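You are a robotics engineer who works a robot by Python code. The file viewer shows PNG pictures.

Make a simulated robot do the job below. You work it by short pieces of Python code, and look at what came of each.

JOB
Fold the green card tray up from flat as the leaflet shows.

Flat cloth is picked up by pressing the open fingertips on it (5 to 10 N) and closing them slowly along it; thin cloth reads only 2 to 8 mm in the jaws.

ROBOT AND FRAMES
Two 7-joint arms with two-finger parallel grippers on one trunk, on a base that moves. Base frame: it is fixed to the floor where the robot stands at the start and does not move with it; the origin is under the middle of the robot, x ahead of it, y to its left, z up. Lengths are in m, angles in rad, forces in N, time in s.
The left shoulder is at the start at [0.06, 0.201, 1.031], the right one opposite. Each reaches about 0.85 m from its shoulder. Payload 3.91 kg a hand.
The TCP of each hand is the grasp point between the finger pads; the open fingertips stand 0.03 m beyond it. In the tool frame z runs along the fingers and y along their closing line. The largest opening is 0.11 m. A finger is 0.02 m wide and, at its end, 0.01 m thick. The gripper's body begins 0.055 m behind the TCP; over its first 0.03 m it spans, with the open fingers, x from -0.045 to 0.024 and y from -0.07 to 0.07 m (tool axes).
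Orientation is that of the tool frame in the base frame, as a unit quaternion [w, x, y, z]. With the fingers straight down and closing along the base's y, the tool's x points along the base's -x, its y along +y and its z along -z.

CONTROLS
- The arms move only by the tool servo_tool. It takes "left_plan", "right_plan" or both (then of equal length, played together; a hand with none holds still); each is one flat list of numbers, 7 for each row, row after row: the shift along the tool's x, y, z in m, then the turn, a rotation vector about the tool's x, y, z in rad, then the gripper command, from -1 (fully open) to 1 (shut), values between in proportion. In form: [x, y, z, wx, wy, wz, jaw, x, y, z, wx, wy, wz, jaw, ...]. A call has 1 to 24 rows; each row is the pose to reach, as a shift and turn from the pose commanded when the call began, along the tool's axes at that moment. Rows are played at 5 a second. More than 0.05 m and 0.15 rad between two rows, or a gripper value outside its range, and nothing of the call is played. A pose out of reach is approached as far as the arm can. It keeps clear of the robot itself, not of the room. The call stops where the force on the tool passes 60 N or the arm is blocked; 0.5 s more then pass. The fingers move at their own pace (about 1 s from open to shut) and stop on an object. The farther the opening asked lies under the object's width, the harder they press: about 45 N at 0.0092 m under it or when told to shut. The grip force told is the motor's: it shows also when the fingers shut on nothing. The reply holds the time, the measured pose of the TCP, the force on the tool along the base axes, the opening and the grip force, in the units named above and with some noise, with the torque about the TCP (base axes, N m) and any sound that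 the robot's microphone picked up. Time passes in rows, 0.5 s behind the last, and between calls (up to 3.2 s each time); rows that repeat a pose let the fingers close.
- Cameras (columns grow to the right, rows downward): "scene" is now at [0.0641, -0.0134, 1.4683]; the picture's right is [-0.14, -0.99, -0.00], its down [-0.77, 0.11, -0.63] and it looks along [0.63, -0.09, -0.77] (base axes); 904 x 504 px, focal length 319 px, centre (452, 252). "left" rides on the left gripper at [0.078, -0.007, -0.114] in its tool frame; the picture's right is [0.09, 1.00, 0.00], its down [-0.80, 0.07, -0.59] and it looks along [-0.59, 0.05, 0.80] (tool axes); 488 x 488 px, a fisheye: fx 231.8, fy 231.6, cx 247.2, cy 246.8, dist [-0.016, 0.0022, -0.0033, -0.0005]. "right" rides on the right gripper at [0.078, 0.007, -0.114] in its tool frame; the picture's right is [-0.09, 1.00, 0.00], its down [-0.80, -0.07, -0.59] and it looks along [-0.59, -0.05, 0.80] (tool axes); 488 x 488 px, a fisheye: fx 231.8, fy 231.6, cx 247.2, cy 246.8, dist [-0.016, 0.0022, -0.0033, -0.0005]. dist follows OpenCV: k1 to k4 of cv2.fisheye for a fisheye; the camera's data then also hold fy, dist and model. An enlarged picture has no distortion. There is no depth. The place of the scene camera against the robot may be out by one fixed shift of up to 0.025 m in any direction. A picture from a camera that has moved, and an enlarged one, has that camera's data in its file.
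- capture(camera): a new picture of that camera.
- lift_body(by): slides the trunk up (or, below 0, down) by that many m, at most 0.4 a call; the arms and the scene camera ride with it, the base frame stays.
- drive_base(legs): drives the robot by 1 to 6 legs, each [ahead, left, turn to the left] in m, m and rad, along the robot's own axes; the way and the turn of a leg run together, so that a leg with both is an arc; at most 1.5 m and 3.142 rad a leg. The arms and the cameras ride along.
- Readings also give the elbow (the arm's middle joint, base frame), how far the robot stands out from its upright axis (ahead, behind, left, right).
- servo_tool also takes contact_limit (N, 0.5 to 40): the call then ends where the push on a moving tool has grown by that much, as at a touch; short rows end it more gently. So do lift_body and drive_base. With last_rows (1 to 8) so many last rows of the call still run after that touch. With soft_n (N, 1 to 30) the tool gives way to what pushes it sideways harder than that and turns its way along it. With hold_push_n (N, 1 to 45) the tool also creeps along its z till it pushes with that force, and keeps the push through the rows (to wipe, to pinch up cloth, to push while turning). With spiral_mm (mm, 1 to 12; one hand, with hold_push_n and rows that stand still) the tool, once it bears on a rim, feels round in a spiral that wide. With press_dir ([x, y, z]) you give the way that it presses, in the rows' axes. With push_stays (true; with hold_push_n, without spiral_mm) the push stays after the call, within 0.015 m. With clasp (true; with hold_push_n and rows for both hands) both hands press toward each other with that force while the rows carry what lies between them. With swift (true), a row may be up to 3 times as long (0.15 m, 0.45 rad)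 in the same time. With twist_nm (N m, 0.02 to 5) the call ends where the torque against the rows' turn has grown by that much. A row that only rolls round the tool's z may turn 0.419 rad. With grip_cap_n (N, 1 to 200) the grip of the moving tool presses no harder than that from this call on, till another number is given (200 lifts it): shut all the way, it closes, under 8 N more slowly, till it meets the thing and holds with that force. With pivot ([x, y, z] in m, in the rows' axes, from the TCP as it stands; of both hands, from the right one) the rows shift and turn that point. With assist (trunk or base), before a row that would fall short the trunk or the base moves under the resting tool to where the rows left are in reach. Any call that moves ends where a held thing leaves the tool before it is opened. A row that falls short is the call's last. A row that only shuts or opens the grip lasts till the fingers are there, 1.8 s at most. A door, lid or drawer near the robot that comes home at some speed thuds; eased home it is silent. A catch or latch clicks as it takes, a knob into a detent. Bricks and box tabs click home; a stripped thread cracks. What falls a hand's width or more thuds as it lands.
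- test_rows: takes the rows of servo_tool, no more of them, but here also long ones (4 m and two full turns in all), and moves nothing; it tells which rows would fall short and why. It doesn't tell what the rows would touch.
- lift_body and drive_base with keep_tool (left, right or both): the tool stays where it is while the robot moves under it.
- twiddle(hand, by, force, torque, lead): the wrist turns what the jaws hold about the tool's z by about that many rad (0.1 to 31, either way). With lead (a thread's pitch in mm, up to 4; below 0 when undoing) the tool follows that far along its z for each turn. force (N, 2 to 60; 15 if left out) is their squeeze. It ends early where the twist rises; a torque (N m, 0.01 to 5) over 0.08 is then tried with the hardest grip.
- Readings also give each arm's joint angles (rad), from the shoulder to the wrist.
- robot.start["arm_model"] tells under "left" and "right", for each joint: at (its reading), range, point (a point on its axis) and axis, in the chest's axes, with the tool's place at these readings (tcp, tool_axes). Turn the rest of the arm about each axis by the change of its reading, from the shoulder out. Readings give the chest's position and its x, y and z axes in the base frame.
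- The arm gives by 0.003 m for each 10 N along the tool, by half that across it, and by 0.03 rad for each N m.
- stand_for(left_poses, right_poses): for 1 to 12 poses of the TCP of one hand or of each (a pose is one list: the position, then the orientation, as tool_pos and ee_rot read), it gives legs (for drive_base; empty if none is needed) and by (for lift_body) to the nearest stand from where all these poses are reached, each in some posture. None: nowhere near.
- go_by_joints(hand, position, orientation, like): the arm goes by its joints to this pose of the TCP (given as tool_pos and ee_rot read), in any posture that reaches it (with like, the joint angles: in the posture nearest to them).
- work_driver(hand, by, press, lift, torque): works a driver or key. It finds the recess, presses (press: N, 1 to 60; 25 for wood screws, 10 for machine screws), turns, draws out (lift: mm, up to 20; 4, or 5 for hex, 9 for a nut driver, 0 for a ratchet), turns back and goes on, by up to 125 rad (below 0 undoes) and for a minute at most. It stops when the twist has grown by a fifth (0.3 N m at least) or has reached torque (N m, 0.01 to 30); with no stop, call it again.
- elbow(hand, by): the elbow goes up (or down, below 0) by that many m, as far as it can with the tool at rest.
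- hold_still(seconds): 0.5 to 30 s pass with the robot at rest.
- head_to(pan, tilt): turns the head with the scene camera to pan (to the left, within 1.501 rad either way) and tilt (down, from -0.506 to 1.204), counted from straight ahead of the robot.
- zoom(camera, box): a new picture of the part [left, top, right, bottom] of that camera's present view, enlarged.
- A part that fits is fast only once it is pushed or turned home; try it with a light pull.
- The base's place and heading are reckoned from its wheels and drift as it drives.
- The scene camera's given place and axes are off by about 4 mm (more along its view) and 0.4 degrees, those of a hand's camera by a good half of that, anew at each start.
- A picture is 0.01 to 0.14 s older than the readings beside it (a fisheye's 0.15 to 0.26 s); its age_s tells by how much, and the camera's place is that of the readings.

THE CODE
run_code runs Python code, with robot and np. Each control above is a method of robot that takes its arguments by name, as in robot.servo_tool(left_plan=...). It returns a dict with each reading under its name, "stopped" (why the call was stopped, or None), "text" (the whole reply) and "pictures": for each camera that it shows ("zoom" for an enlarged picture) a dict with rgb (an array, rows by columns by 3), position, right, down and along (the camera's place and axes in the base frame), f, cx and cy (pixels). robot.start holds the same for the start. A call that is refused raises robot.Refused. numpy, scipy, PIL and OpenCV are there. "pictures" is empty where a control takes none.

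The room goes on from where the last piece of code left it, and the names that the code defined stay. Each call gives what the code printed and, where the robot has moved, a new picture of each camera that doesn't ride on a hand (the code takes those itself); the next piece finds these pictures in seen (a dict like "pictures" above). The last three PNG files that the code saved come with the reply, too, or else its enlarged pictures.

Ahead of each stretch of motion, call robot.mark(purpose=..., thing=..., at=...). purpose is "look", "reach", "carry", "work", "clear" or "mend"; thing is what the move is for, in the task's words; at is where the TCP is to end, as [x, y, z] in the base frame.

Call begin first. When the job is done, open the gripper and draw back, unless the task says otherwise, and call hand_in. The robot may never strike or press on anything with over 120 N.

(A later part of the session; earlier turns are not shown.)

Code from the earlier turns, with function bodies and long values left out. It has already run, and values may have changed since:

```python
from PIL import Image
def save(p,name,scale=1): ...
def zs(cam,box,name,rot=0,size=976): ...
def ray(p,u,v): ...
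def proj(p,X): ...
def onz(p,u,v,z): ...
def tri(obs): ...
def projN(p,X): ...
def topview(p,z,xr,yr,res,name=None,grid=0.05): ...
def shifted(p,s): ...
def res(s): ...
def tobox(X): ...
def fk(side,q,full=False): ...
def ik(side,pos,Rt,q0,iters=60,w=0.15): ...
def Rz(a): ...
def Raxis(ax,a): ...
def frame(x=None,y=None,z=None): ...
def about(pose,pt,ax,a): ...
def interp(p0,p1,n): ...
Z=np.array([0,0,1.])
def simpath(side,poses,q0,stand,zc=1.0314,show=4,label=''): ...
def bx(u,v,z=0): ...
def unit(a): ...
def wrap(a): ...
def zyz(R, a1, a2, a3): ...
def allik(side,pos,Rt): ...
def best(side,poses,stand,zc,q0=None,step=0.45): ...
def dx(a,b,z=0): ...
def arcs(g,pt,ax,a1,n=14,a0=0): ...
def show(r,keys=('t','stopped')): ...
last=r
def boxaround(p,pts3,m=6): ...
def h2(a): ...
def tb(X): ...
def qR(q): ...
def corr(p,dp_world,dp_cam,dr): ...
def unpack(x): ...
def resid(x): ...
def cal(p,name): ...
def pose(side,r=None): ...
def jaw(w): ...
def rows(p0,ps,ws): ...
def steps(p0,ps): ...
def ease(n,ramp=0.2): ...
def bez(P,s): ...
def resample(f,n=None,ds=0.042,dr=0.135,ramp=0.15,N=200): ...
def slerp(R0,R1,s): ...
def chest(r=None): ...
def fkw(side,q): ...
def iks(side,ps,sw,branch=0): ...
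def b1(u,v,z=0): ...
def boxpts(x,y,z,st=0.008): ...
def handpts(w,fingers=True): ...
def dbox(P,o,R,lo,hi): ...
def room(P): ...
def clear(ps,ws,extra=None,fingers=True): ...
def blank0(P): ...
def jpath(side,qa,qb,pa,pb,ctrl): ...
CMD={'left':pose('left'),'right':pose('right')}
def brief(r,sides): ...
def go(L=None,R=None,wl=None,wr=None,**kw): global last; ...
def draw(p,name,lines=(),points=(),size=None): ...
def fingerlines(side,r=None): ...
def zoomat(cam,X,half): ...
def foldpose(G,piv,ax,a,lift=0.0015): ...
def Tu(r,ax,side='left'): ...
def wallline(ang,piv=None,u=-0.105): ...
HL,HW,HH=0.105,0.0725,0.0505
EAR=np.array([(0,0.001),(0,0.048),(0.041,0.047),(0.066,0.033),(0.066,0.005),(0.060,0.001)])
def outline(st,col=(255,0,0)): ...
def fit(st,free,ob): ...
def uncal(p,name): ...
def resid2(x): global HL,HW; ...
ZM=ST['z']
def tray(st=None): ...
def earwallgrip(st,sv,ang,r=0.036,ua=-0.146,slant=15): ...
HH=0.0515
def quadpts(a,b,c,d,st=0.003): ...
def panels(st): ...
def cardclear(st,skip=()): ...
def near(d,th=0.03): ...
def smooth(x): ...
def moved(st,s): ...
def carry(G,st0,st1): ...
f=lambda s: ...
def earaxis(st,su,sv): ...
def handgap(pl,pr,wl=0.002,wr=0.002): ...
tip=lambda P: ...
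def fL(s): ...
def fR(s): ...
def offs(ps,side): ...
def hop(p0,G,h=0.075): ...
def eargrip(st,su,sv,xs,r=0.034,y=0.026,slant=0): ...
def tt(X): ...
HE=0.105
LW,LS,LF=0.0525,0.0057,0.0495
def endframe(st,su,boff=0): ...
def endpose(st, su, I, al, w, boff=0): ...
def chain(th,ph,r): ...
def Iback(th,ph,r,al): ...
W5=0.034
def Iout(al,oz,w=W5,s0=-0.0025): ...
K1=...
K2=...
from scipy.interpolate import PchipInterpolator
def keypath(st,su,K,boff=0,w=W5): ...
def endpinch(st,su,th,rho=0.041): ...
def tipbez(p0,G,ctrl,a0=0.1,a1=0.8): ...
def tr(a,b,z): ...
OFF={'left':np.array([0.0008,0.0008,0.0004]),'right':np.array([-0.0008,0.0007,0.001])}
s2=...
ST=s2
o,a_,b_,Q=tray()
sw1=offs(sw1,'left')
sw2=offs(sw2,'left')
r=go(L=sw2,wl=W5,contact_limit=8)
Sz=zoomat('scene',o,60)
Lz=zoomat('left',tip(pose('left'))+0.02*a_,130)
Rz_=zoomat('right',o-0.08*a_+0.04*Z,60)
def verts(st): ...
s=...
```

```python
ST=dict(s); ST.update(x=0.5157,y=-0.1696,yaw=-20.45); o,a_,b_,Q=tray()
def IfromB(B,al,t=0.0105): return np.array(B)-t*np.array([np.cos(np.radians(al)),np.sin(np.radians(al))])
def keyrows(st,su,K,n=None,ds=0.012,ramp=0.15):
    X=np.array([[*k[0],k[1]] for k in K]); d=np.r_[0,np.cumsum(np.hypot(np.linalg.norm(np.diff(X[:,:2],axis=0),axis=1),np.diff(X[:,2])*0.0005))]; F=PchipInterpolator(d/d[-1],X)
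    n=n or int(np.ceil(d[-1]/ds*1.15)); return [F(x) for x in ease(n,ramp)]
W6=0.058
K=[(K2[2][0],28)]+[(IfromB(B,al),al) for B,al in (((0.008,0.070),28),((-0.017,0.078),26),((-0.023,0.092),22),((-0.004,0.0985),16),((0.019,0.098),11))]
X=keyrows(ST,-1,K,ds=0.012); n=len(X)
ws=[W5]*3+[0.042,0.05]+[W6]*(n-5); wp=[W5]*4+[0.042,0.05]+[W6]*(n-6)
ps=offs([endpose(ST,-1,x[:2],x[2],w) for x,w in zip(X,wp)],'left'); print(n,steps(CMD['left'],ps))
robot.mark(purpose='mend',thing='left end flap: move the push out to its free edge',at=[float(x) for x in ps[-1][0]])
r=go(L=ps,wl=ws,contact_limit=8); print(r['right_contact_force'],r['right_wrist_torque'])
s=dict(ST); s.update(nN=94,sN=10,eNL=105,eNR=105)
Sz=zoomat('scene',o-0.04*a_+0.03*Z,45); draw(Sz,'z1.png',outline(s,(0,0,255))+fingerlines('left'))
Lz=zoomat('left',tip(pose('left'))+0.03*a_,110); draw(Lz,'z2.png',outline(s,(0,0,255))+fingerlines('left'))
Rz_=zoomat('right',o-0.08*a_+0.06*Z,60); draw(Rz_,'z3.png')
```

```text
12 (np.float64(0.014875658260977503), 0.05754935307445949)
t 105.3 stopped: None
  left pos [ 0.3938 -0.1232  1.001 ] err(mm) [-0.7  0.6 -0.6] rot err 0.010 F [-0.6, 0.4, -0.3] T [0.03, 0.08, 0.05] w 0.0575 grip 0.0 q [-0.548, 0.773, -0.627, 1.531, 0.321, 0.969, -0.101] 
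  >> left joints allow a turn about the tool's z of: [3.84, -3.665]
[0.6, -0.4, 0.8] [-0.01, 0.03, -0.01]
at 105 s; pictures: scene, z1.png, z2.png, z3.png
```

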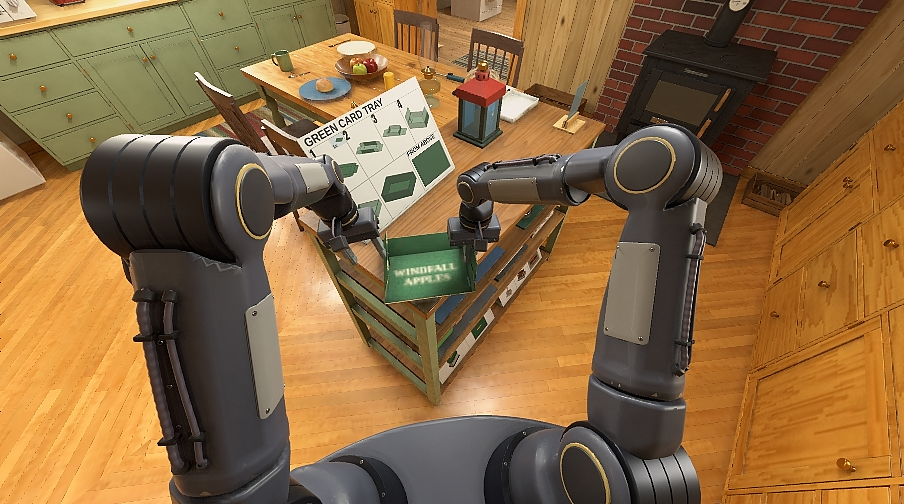

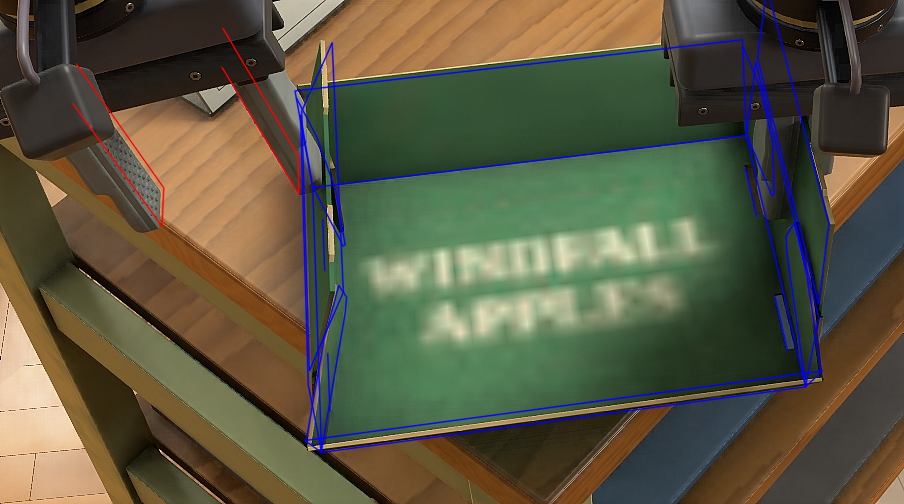

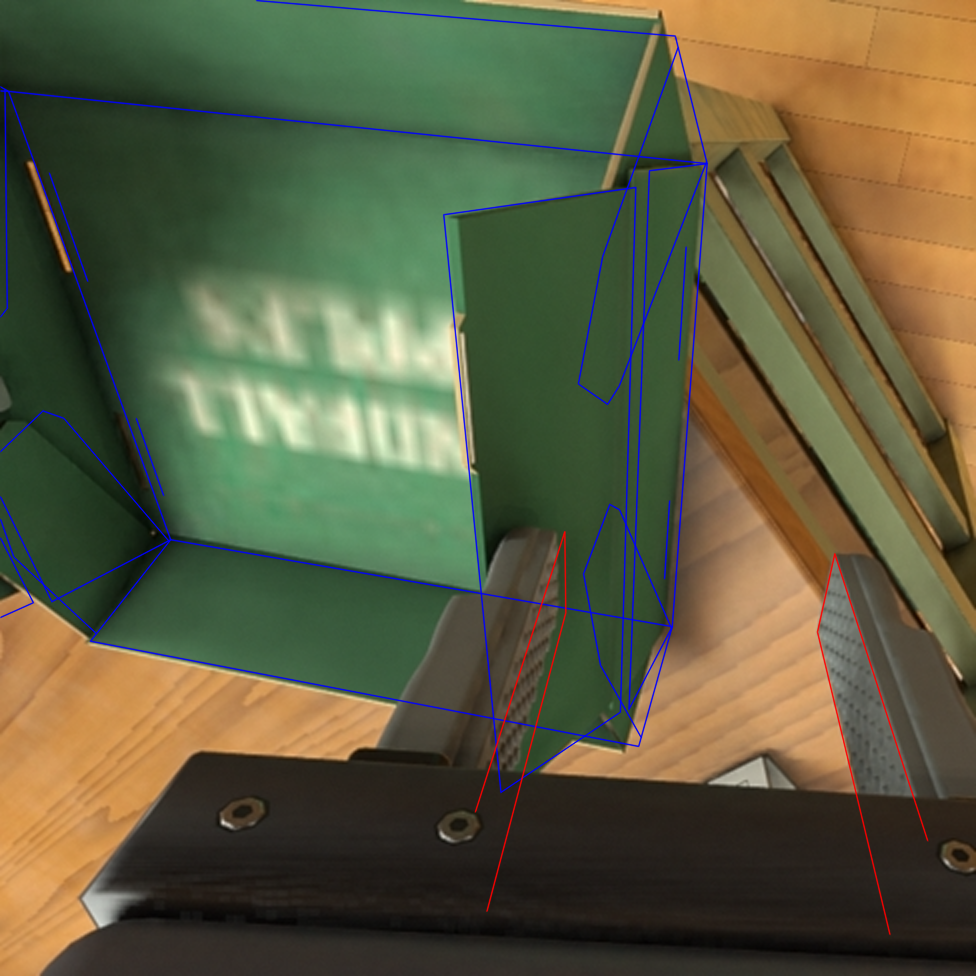

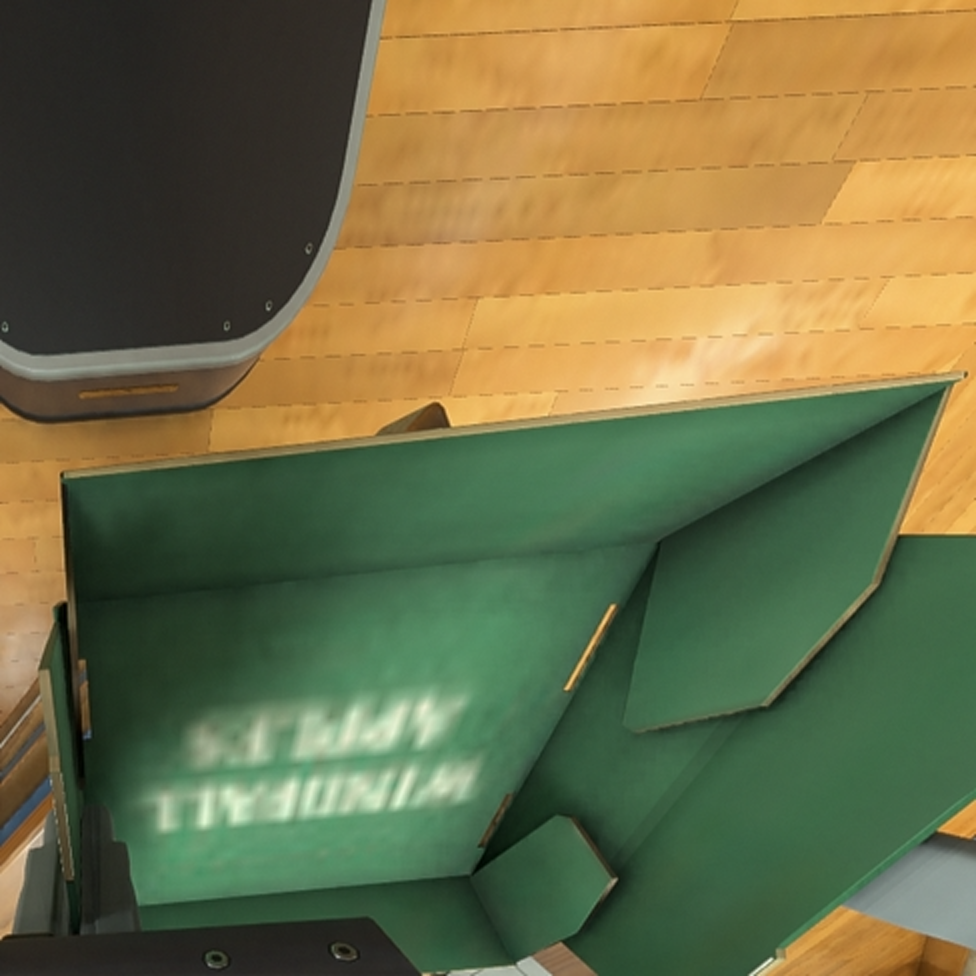

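```python
s['pitch']=0
s=fit(s,['x','y','z','pitch','yaw','nN','sN','wR','wL','eNR'],[(Sz,dict(fNL=(324,41),fNR=(334,290),wNR=(306,447),wFR=(823,379),wNL=(296,87),sFR0=(790,348),sFR1=(779,296))),(Lz,dict(fNR=(446,215),nNR=(634,168),bNR=(706,163),wNR=(660,14),bFL=(170,540),wFL=(90,640),wNL=(627,748),sFR0=(31,161),sFR1=(69,272))),(Rz_,dict(wNR=(964,376),wFR=(63,476),eNR3=(767,705),eNR2=(877,583),bNR=(659,541),bNL=(472,875),sNR0=(613,604),sNR1=(567,690)))])
def sz(X,su=-1,st=None):
    c,si,b=endframe(st or ST,su); return np.array([(X-c)@si,(X-c)@Z,(X-c)@b])
V=verts(s); print('flap edge',sz(0.5*(V['fNL']+V['fNR'])))
pl=pose('left'); yy=pl[1][:,1]*np.sign(pl[1][:,1]@a_); print('I',sz(pl[0]+0.0295*pl[1][:,2]+yy*last['left_width']/2))
print('edge by rays',sz(tri([(Sz,334,290),(Lz,*h2((448,215)))])[0]))
Lz2=zoomat('left',tip(pl)+0.03*a_,40); draw(Lz2,'z2.png',outline(s,(0,0,255))+fingerlines('left'))
Rz2=zoomat('right',tip(pl)+0.03*a_,30); draw(Rz2,'z3.png')
```

```text
{'x': 0.5173, 'y': -0.171, 'z': 0.8811, 'pitch': -0.4824, 'yaw': -20.7279, 'nN': 96.5721, 'sN': 5.1734, 'wR': 61.8194, 'wL': 65.0872, 'eNR': 97.1435} rms mm 1.26 [ 0.8 -0.1  0.3  0.3  0.8  0.4  1.4 -0.4  1.6  0.5  0.7  1.  -0.  -0.5
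  1.4 -0.1 -0.2 -0.2 -1.3 -0.4  2.3  0.7 -3.4 -1.3 -1.1  1.4  2.2 -0.1
  2.3  1.9  2.9  1.6  2.3 -0.2 -0.3 -0.1 -0.7  0.3  1.   0.5  0.9 -2.
 -1.7  0.4 -0.4  0.1 -1.2  0.4]
flap edge [ 0.0227  0.1039 -0.0003]
I [0.0084 0.0958 0.0007]
edge by rays [ 0.0225  0.1053 -0.0661]
at 105 s; pictures: z2.png, z3.png
```

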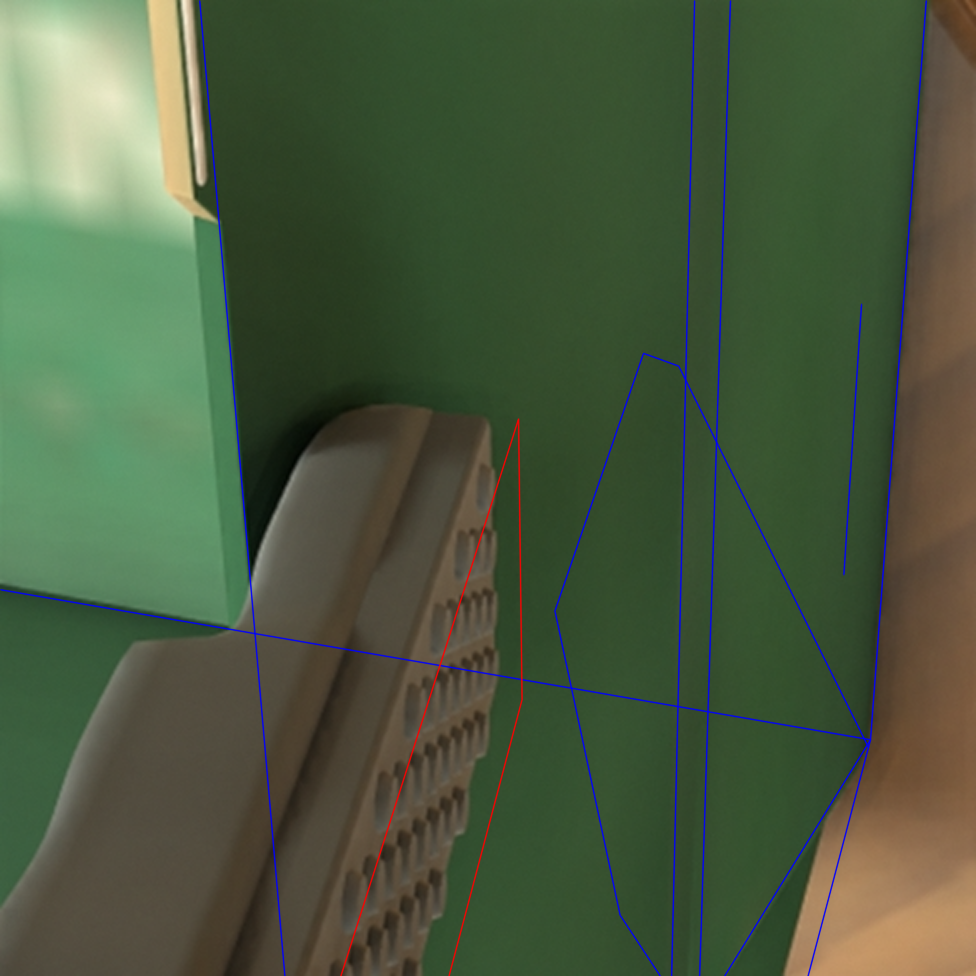

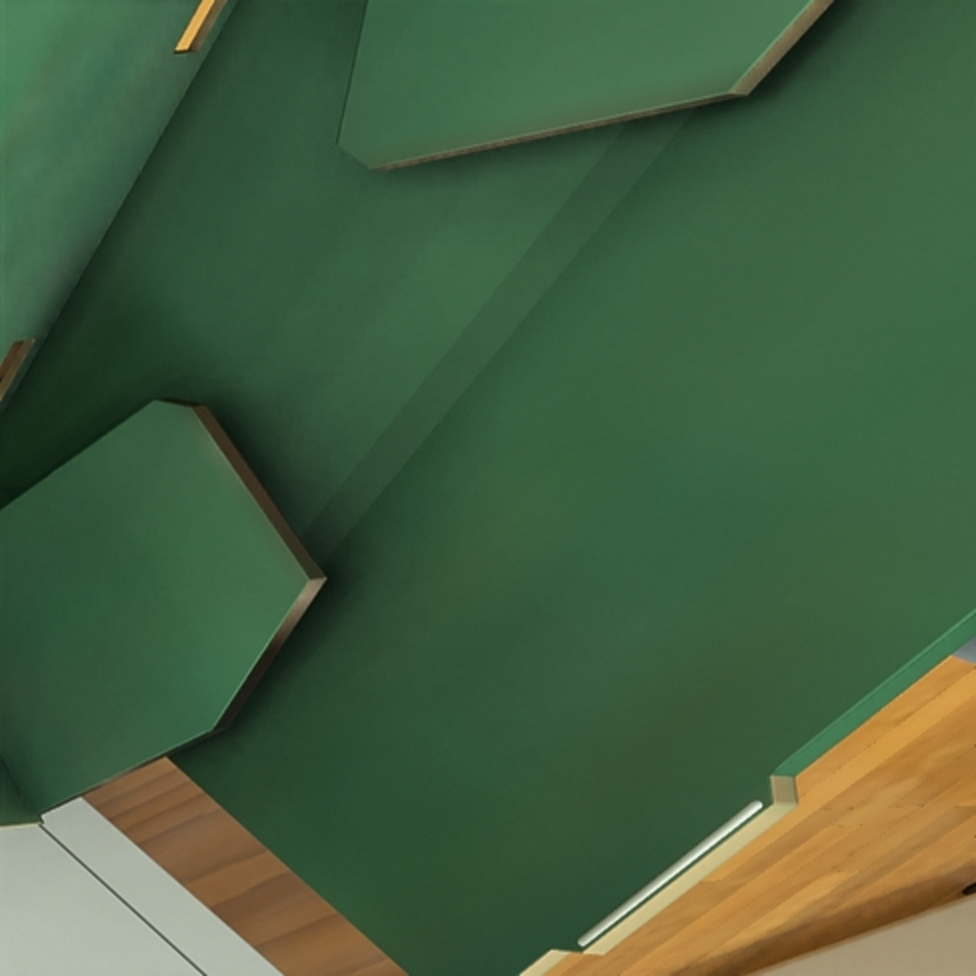

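```python
ST=dict(s); ST.update(x=0.5157,y=-0.1696,yaw=-20.55,z=ZM,pitch=0)
K=[(IfromB(B,al),al) for B,al in (((0.0205,0.1015),17),((0.024,0.1045),24),((0.0285,0.1055),30))]
ps=offs([endpose(ST,-1,I,al,W6) for I,al in K],'left'); print(steps(CMD['left'],ps))
robot.mark(purpose='work',thing='roll the left end flap over by its free edge',at=[float(x) for x in ps[-1][0]])
r=go(L=ps,wl=W6); print(r['right_contact_force'],r['right_wrist_torque'])
def itip(side,su):
    pl=pose(side); yy=pl[1][:,1]*np.sign(-su*pl[1][:,1]@a_); return pl[0]+0.0295*pl[1][:,2]+yy*last[side+'_width']/2
print('I',sz(itip('left',-1)))
Sz=zoomat('scene',itip('left',-1),25); draw(Sz,'z1.png',fingerlines('left'))
Lz=zoomat('left',itip('left',-1),60); draw(Lz,'z2.png',outline(s,(0,0,255))+fingerlines('left'))
```

```text
(np.float64(0.00546255765400984), 0.12217304763960304)
t 106.5 stopped: None
  left pos [ 0.3974 -0.1254  0.993 ] err(mm) [-1.8 -0.  -0.5] rot err 0.004 F [-0.8, 0.0, -0.1] T [0.02, 0.0, 0.05] w 0.0575 grip 0.0 q [-0.283, 0.728, -0.426, 1.56, 0.56, 0.969, -0.365] 
  >> left joints allow a turn about the tool's z of: [3.665, -3.665]
[1.7, 0.8, 0.3] [0.01, 0.01, 0.02]
I [ 0.0184  0.1003 -0.0002]
at 106 s; pictures: scene, z1.png, z2.png
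```

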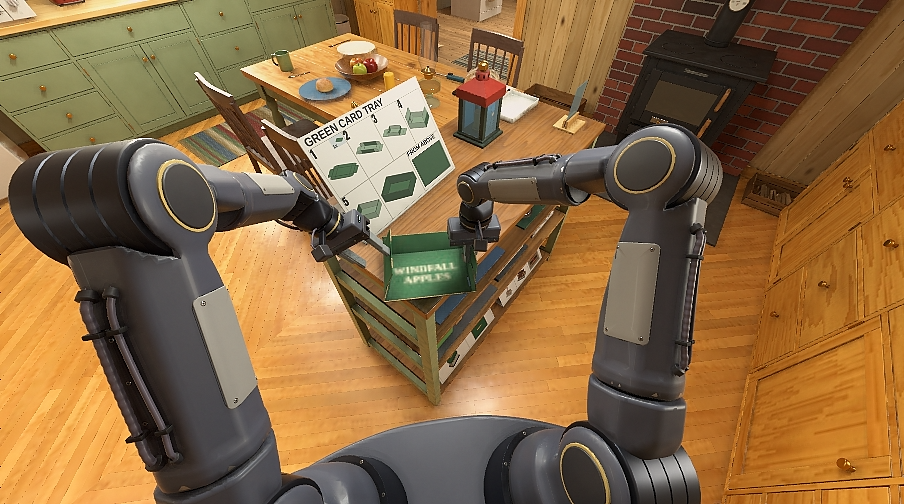

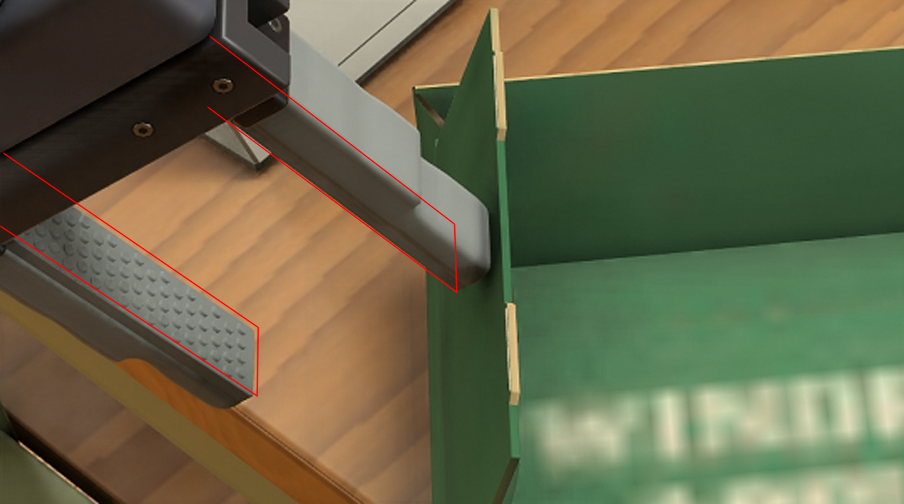

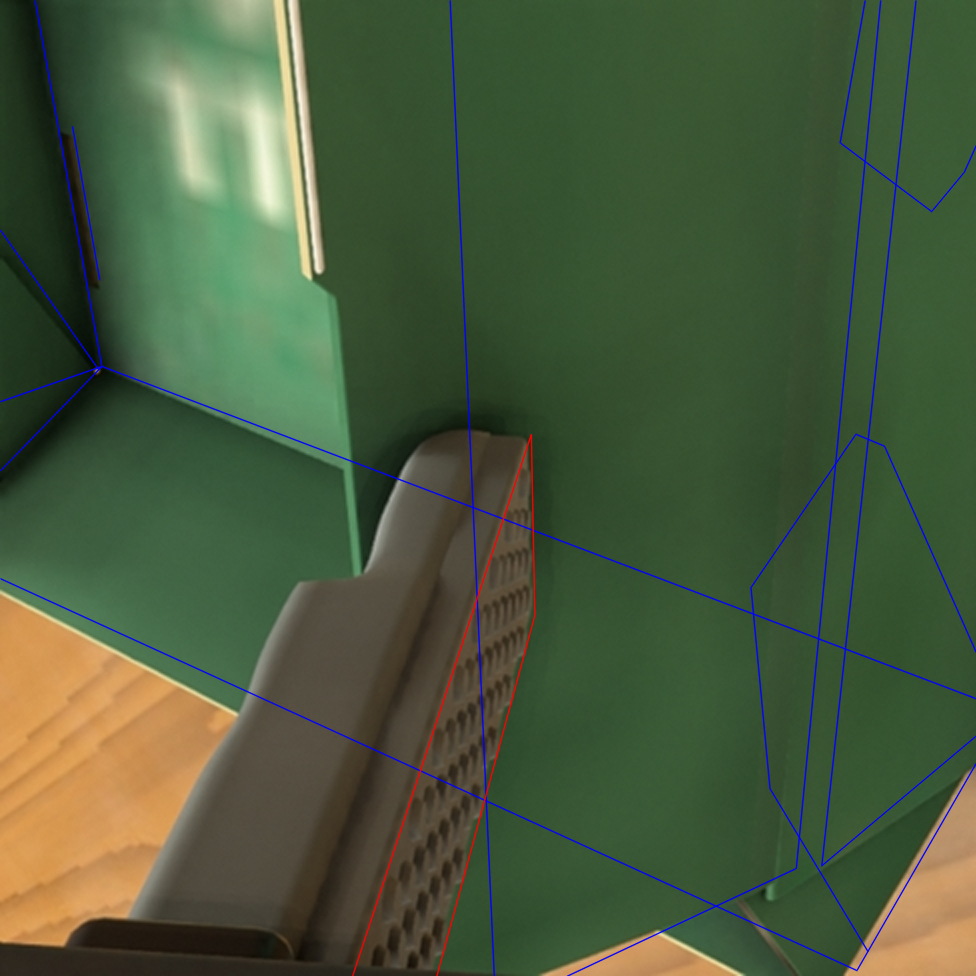

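```python
K=[(IfromB((0.0285,0.1055),30),30),(IfromB((0.0265,0.0985),29),29)]+[(IfromB(chain(th,ph,0.043),al),al) for th,ph,al in ((96,30,27),(96,45,23),(95,62,19))]
for k in K: print(np.round(k[0],4),k[1])
X=keyrows(ST,-1,K,ds=0.006); ps=offs([endpose(ST,-1,x[:2],x[2],W6) for x in X],'left'); print(len(ps),steps(CMD['left'],ps))
robot.mark(purpose='work',thing='roll the left end flap over the ears',at=[float(x) for x in ps[-1][0]])
r=go(L=ps,wl=W6,contact_limit=10); print(r['right_contact_force'],r['right_wrist_torque'])
s=dict(ST); s.update(nN=95,sN=31,eNL=105,eNR=105)
Sz=zoomat('scene',o-0.04*a_+0.03*Z,45); draw(Sz,'z1.png',outline(s,(0,0,255))+fingerlines('left'))
Lz=zoomat('left',tip(pose('left'))+0.01*a_,110); draw(Lz,'z2.png',outline(s,(0,0,255))+fingerlines('left'))
Rz_=zoomat('right',o-0.08*a_+0.04*Z,60); draw(Rz_,'z3.png')
```

```text
[0.0194 0.1002] 30
[0.0173 0.0934] 29
[0.022  0.0886] 27
[0.0308 0.0816] 23
[0.0369 0.072 ] 19
8 (np.float64(0.005034880746553101), 0.03236171998547569)
t 108.6 stopped: None
  left pos [ 0.4178 -0.1332  0.9724] err(mm) [-0.4 -0.7 -0.2] rot err 0.002 F [-0.8, 0.8, 0.0] T [-0.03, -0.02, -0.02] w 0.0574 grip 0.4 q [-0.449, 0.805, -0.513, 1.552, 0.442, 0.895, -0.188] 
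  >> left joints allow a turn about the tool's z of: [3.84, -3.665]
[0.5, 0.0, -0.9] [0.04, -0.03, -0.01]
at 110 s; pictures: scene, z1.png, z2.png, z3.png
```

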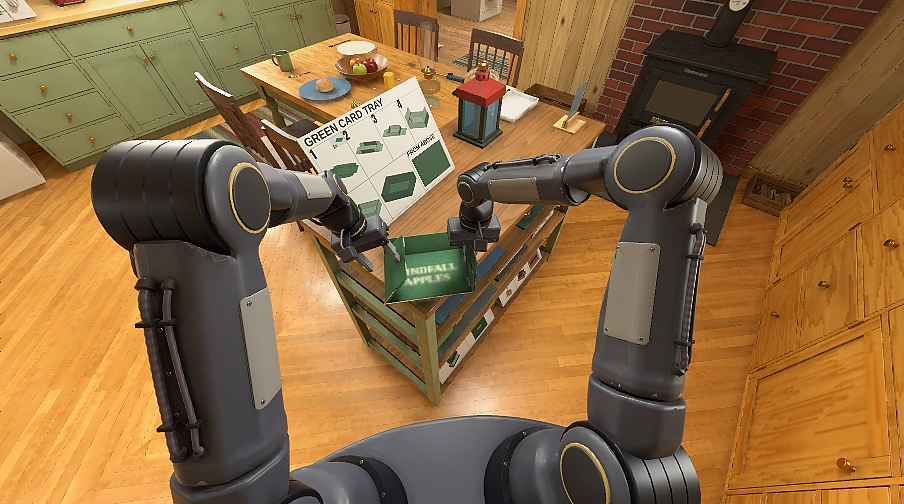

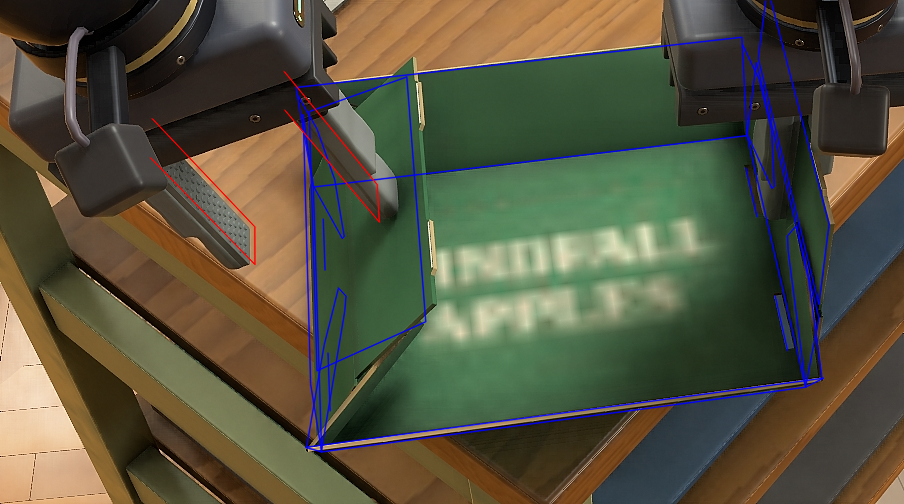

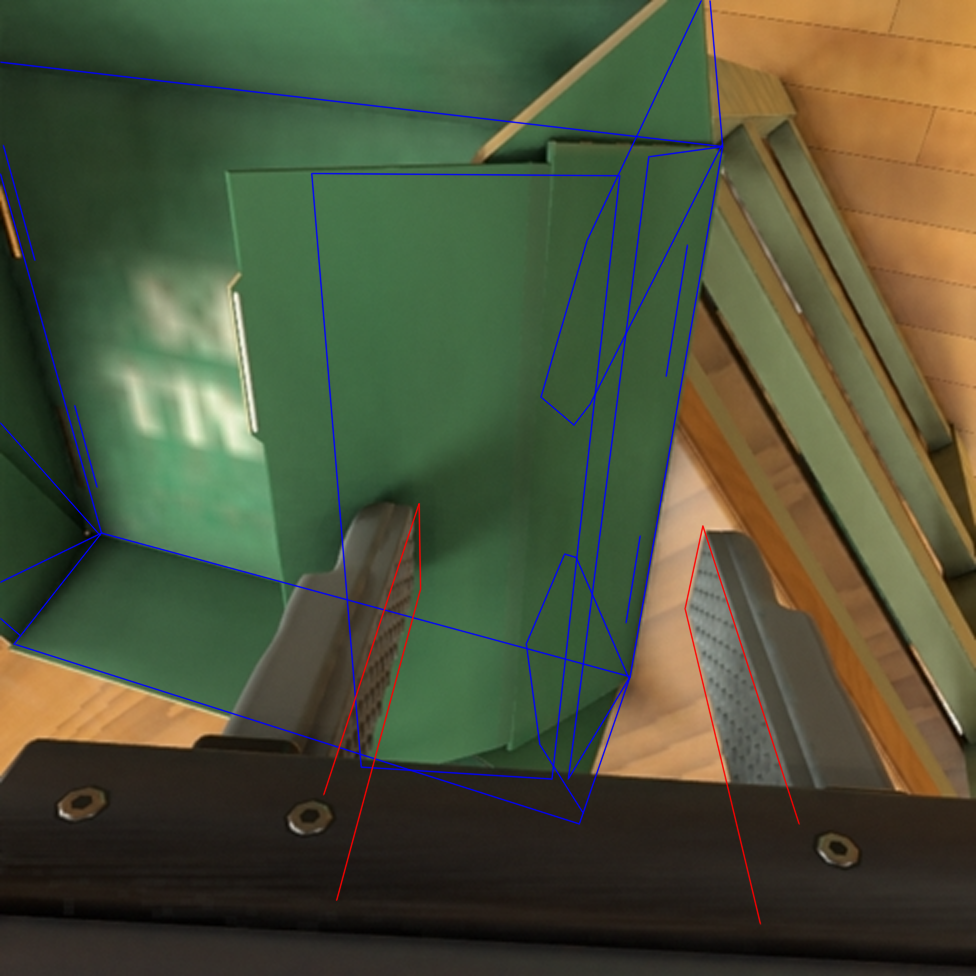

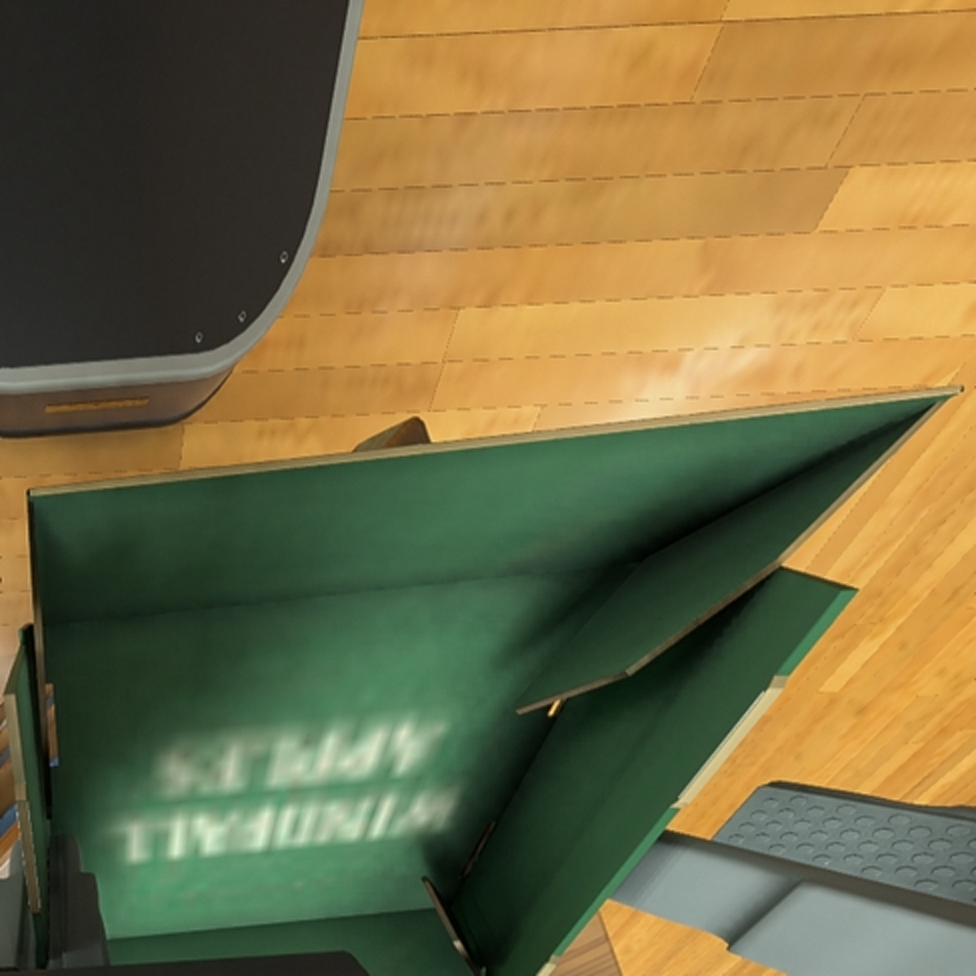

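```python
def flappinch(st,su,th,ph,r=0.028):
    c,si,b=endframe(st,su); D=lambda x:np.array([-np.cos(np.radians(x)),np.sin(np.radians(x))]); x=np.radians(th+ph)
    T=LW*D(th)+LS*D(th+ph/2)+(r+0.0295)*D(th+ph)+0.0009*np.array([-np.sin(x),-np.cos(x)]); e=D(th+ph)
    return (c+T[0]*si+T[1]*Z,frame(x=-b,z=-(e[0]*si+e[1]*Z)))
Inow=sz(itip('left',-1))[:2]; print(Inow)
Gp=flappinch(ST,-1,60,4); Ip=sz(Gp[0]+0.0295*Gp[1][:,2])[:2]+W6/2*np.array([np.cos(np.radians(26)),np.sin(np.radians(26))]); print(Ip)
K=[(Inow,19)]+[(IfromB(B,al),al) for B,al in (((0.012,0.086),22),((-0.022,0.090),25),((-0.034,0.100),26),((-0.028,0.106),26))]+[(Ip+np.array([-0.004,0.008]),26),(Ip,26)]
X=keyrows(ST,-1,K,ds=0.013); psL=offs([endpose(ST,-1,x[:2],x[2],W6) for x in X],'left')
ST0=dict(ST); ST0.update(x=0.5163,y=-0.17,yaw=-20.6065)   # the frame in which the right hand took hold
psR=offs([endpinch(ST0,1,t) for t in 88-18*ease(len(psL))],'right'); print(len(psL),steps(CMD['left'],psL),steps(CMD['right'],psR))
pf=[flappinch(ST,-1,60-25*x,4+88*x) for x in ease(11)]; print(steps(Gp,pf),min(handgap(p,psR[-1]) for p in pf))
s=dict(ST); s.update(nN=35,sN=46,eNL=72,eNR=72,wL=72,wR=70,nF=70); print(near(clear(pf[-1:],0.002,cardclear(s,['fN'])),0.04))
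print(robot.test_rows(left_plan=rows(CMD['left'],psL[2::3]+[Gp]+pf[1::2]+pf[-1:],W6),right_plan=rows(CMD['right'],psR[2::3]+psR[-1:]*7,0))['text'])
```

```text
[0.0373 0.0722]
[-0.0159  0.088 ]
11 (np.float64(0.013139827773927772), 0.020050209152925567) (np.float64(0.002365426542994248), 0.03355098950435713)
(np.float64(0.006677392353576319), 0.11742846326524962) 0.06111276525689239
{'eNL': (0.0125, 0), 'eNR': (0.0135, 0), 'nN': (0.0319, 0)}
every row is in reach
at 112 s; pictures: scene
```

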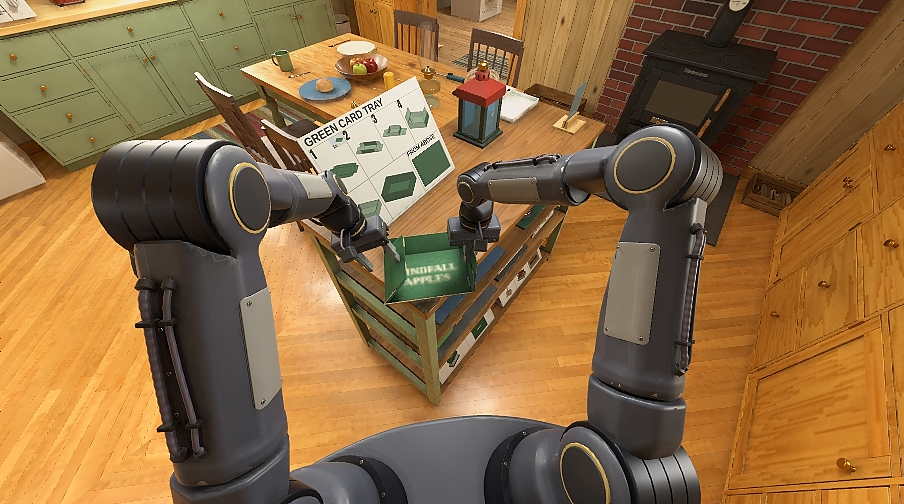

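```python
K=[(Inow,19)]+[(IfromB(B,al),al) for B,al in (((0.012,0.086),22),((-0.024,0.090),25),((-0.040,0.101),26),((-0.036,0.113),26),((-0.022,0.112),26))]+[(Ip+np.array([-0.003,0.008]),26),(Ip,26)]
X=keyrows(ST,-1,K,ds=0.012); psL=offs([endpose(ST,-1,x[:2],x[2],W6) for x in X],'left')
psR=offs([endpinch(ST0,1,t) for t in 88-18*ease(len(psL))],'right'); print(len(psL))
robot.mark(purpose='mend',thing='left end flap: take it in a pinch to break in its creases',at=[float(x) for x in psL[-1][0]])
r=go(L=psL,R=psR,wl=W6,wr=0)
s=dict(ST); s.update(nN=60,sN=3,eNL=72,eNR=72,eFL=75,eFR=75,wL=72,wR=70,nF=70)
Sz=zoomat('scene',o-0.02*a_+0.03*Z,55); draw(Sz,'z1.png',outline(s,(0,0,255))+fingerlines('left'))
Lz=zoomat('left',tip(pose('left'))+0.01*a_,110); draw(Lz,'z2.png',outline(s,(0,0,255))+fingerlines('left'))
Rz_=zoomat('right',o-0.08*a_+0.04*Z,70); draw(Rz_,'z3.png')
```

```text
14
t 115.9 stopped: None
  left pos [ 0.3667 -0.1137  0.9837] err(mm) [-0.2 -0.4 -0.3] rot err 0.004 F [0.3, -0.1, -0.7] T [-0.01, 0.0, 0.01] w 0.0574 grip 0.1 q [-0.271, 0.73, -0.475, 1.553, 0.504, 0.977, -0.375]
  right pos [ 0.6381 -0.2146  0.9485] err(mm) [ 1.   0.4 -0. ] rot err 0.004 F [-0.8, -0.6, 0.9] T [0.03, 0.0, 0.0] w 0.0013 grip 44.6 q [0.272, 0.826, 0.445, 1.529, -0.422, 0.89, 0.293] 
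  >> left joints allow a turn about the tool's z of: [3.665, -3.665] | right joints allow a turn about the tool's z of: [3.665, -3.665]
at 116 s; pictures: scene, z1.png, z2.png, z3.png
```

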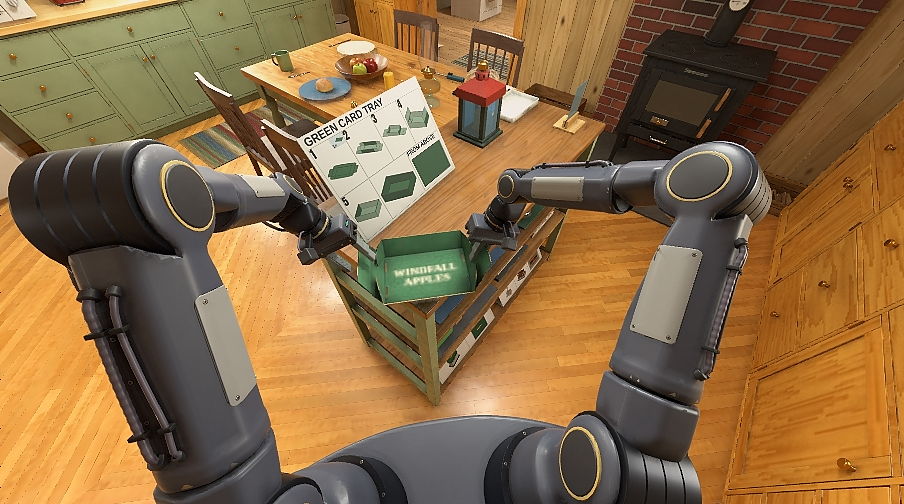

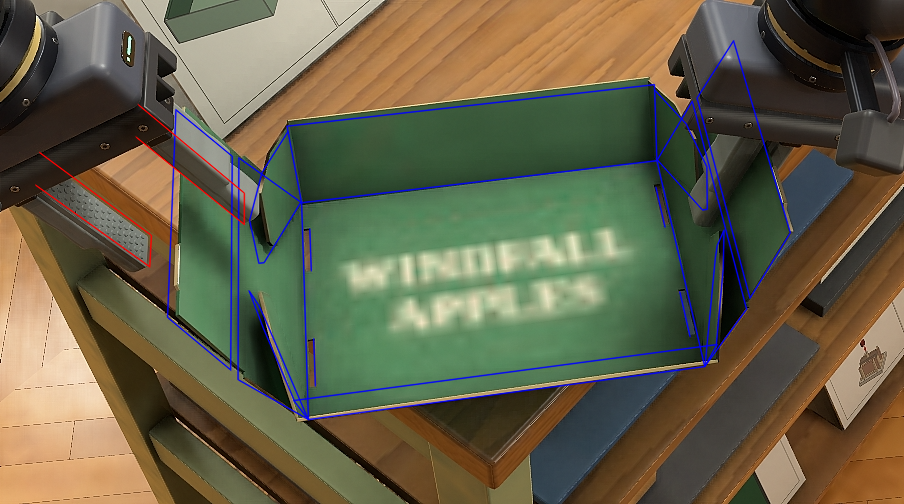

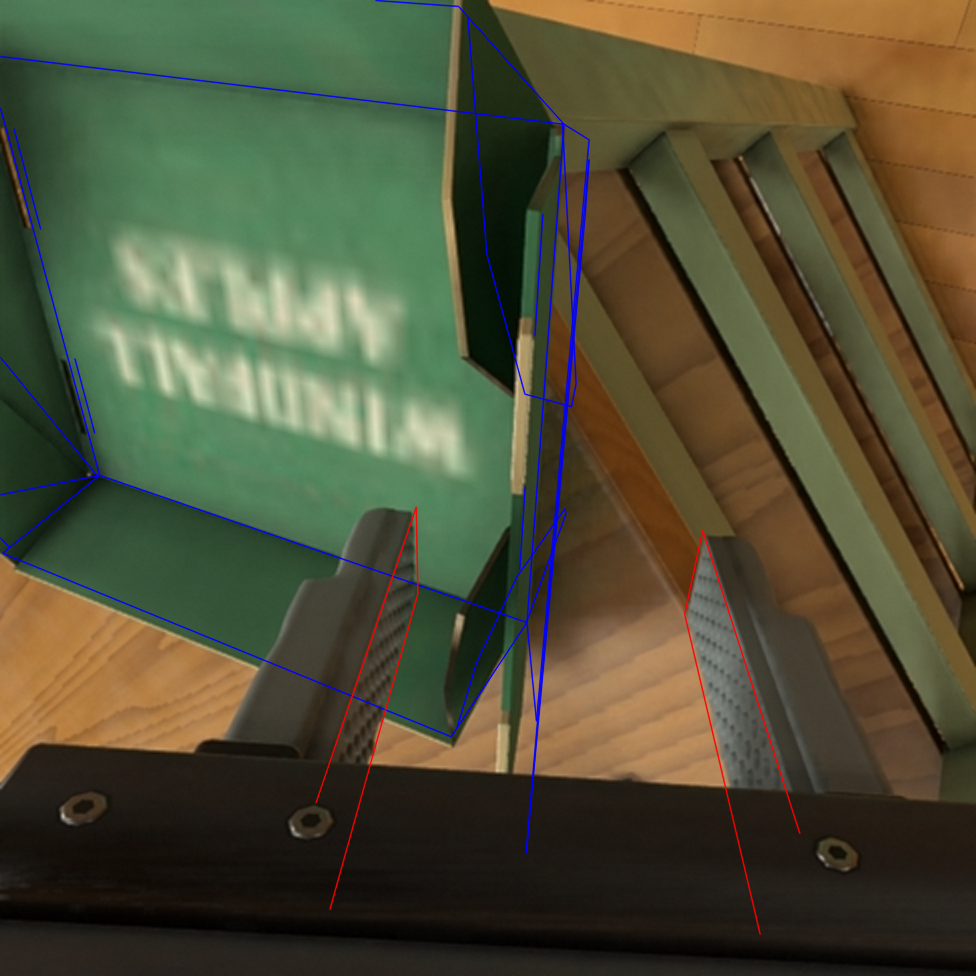

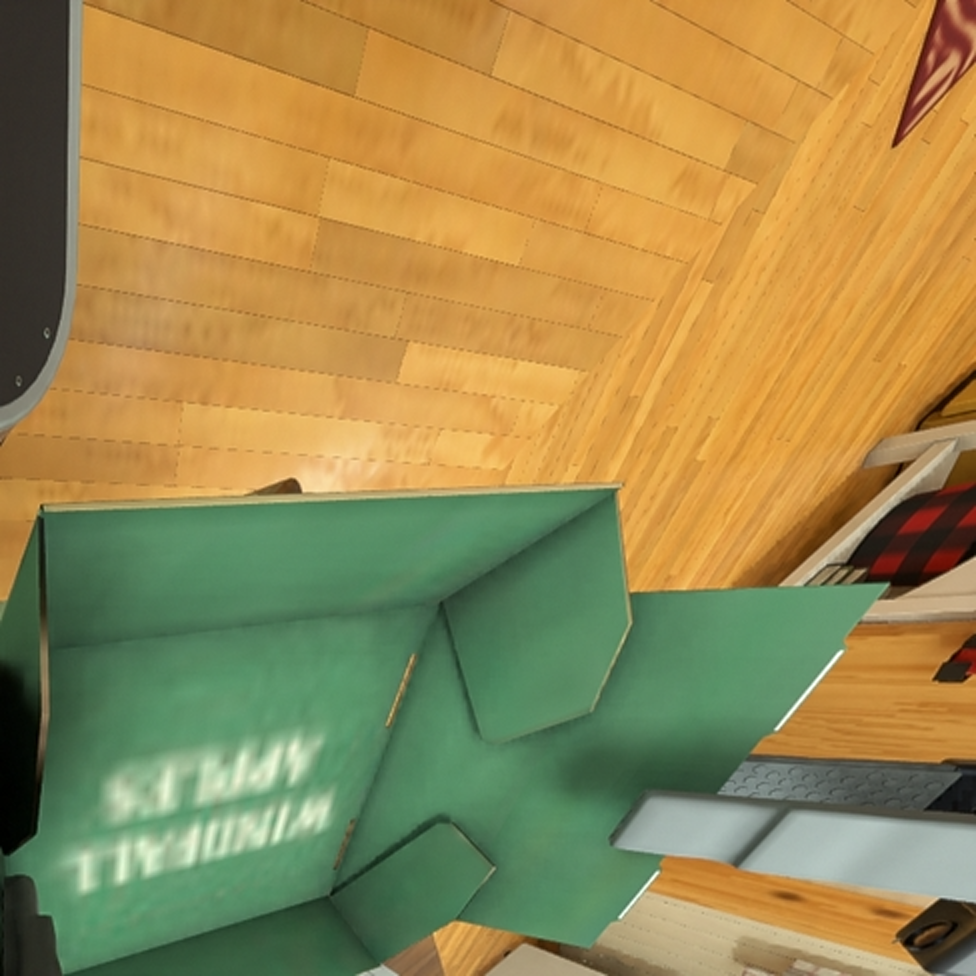

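```python
s=fit(s,['x','y','yaw','nN','sN','wR','wL','eNR','eNL'],[(Sz,dict(fNL=(183,107),wNR=(297,419),wFR=(718,361),wNL=(288,121),wFL=(647,79),sFR0=(690,334),sFR1=(682,291),sNR0=(312,386),sNR1=(310,339),sNL1=(307,270),sNL0=(306,229),eNR3=(262,293))),(Lz,dict(fNR=(527,210),nNR=(553,128),bFL=(92,474),wFL=(15,567),wNL=(452,745),sFR1=(28,227),eNR2=(447,199),eNR3=(464,357),eNL3=(459,615))),(Rz_,dict(wNR=(620,486),wFR=(42,507),eNR3=(595,710),eNR2=(631,623),bNR=(442,602),bNL=(332,895),sNR0=(413,654),sNR1=(388,726),fNR=(888,583),fNL=(590,947),eNL3=(452,820),eNL2=(493,869)))])
```

```text
{'x': 0.514, 'y': -0.1691, 'yaw': -20.0584, 'nN': 68.6238, 'sN': -1.2157, 'wR': 58.7433, 'wL': 72.1329, 'eNR': 80.2904, 'eNL': 80.9128} rms mm 4.34 [  0.6  -0.9  -1.8   2.   -0.2   1.1  -3.4   3.7   1.4   2.7  -1.7   0.8
  -3.3  -0.4   0.1   0.8   0.1   0.4   0.1   1.3  -0.4   0.5  -0.5   0.7
   0.6  -1.4  -0.    0.1   5.    1.7  -3.2  -4.3   1.8  -2.7   5.7   1.7
   2.   -2.7   1.8  -2.1   7.6 -15.   -0.6  -1.4  -1.1   1.9  -5.2  -0.8
  -2.4  -2.   -2.6  -1.   -2.4  -0.   -1.5   0.4  -2.1   0.7  -0.5  -0.6
   0.7  -0.5  12.    7.3 -18.7  12.8]
at 116 s; pictures: none, as the robot has not moved
```

```python
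s=fit(s,['x','y','yaw','nN','sN','wR','wL','eNR','eNL'],[(Sz,dict(fNL=(183,107),wNR=(297,419),wFR=(718,361),wNL=(288,121),wFL=(647,79),sFR0=(690,334),sFR1=(682,291),sNR0=(312,386),sNR1=(310,339),sNL1=(307,270),sNL0=(306,229),eNR3=(262,293))),(Lz,dict(fNR=(527,210),nNR=(553,128),bFL=(92,474),wFL=(15,567),wNL=(452,745),sFR1=(28,227),eNR2=(447,199),eNR3=(464,357),eNL3=(459,615))),(Rz_,dict(wNR=(620,486),wFR=(42,507),eNR3=(595,710),eNR2=(631,623),bNR=(442,602),bNL=(332,895),sNR0=(413,654),sNR1=(388,726),fNR=(888,583),fNL=(590,947),eNL3=(493,869)))])
draw(Rz_,'z3.png',outline(s,(0,0,255)))
```

```text
{'x': 0.5145, 'y': -0.1702, 'yaw': -20.5355, 'nN': 68.1968, 'sN': -1.2507, 'wR': 59.0423, 'wL': 59.9102, 'eNR': 79.6049, 'eNL': 80.4155} rms mm 1.78 [ 1.3 -1.  -1.8  1.7  0.1  2.3 -1.2 -0.9  1.4 -0.4 -0.9  2.2 -2.3  0.9
  0.6  0.8  0.8  0.4  1.2  1.2  0.9  0.4 -0.7  0.6  1.1 -1.   0.1  0.3
  3.5 -0.3  2.5  0.7  2.7  1.7  4.7 -0.3  2.2 -2.4  2.1 -1.8  1.8 -0.4
 -0.6 -1.1 -1.2 -0.3 -5.6 -0.5 -2.7 -1.6 -2.8 -1.  -3.5  0.3 -1.8  0.4
 -2.6  0.8 -1.2 -0.2 -0.4 -0.2 -3.2 -1.1]
at 116 s; pictures: z3.png
```

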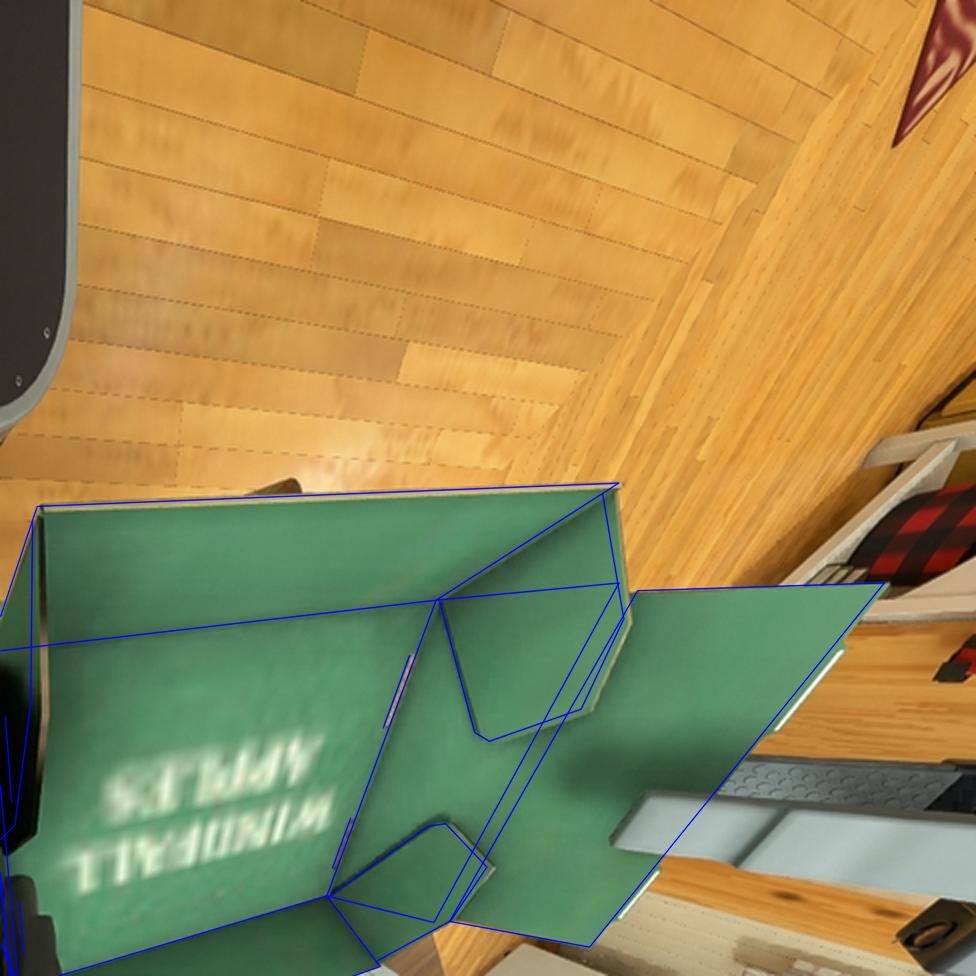

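```python
SzA=Sz
r=robot.hold_still(seconds=4); last=r; brief(r,['left','right'])
F=np.array(r['right_contact_force']);T=np.array(r['right_wrist_torque']); c,si,b=endframe(ST0,1)
print('right F',F@Q,'moment about far crease',(T+np.cross(pose('right')[0]-c,F))@Q)
Sz=zoomat('scene',o-0.02*a_+0.03*Z,55)
s1=dict(s); draw(Sz,'z1.png',outline(s,(0,0,255)))
Image.fromarray(np.abs(Sz['rgb'].astype(int)-SzA['rgb']).clip(0,80).astype(np.uint8)*3).save('z2.png')
```

```text
t 119.9 stopped: None
  left pos [ 0.3667 -0.1137  0.9838] err(mm) [-0.2 -0.4 -0.2] rot err 0.004 F [-0.9, 0.0, 0.2] T [0.02, 0.0, 0.01] w 0.0574 grip 0.0 q [-0.271, 0.73, -0.475, 1.553, 0.504, 0.977, -0.375]
  right pos [ 0.6382 -0.2146  0.9485] err(mm) [ 1.1  0.4 -0. ] rot err 0.004 F [0.0, 0.4, 0.0] T [0.03, 0.04, 0.0] w 0.0013 grip 45.1 q [0.272, 0.826, 0.445, 1.529, -0.422, 0.89, 0.293] 
right F [-0.1398  0.3748  0.    ] moment about far crease [-0.0109  0.0386  0.0094]
at 120 s; pictures: scene, z1.png, z2.png
```

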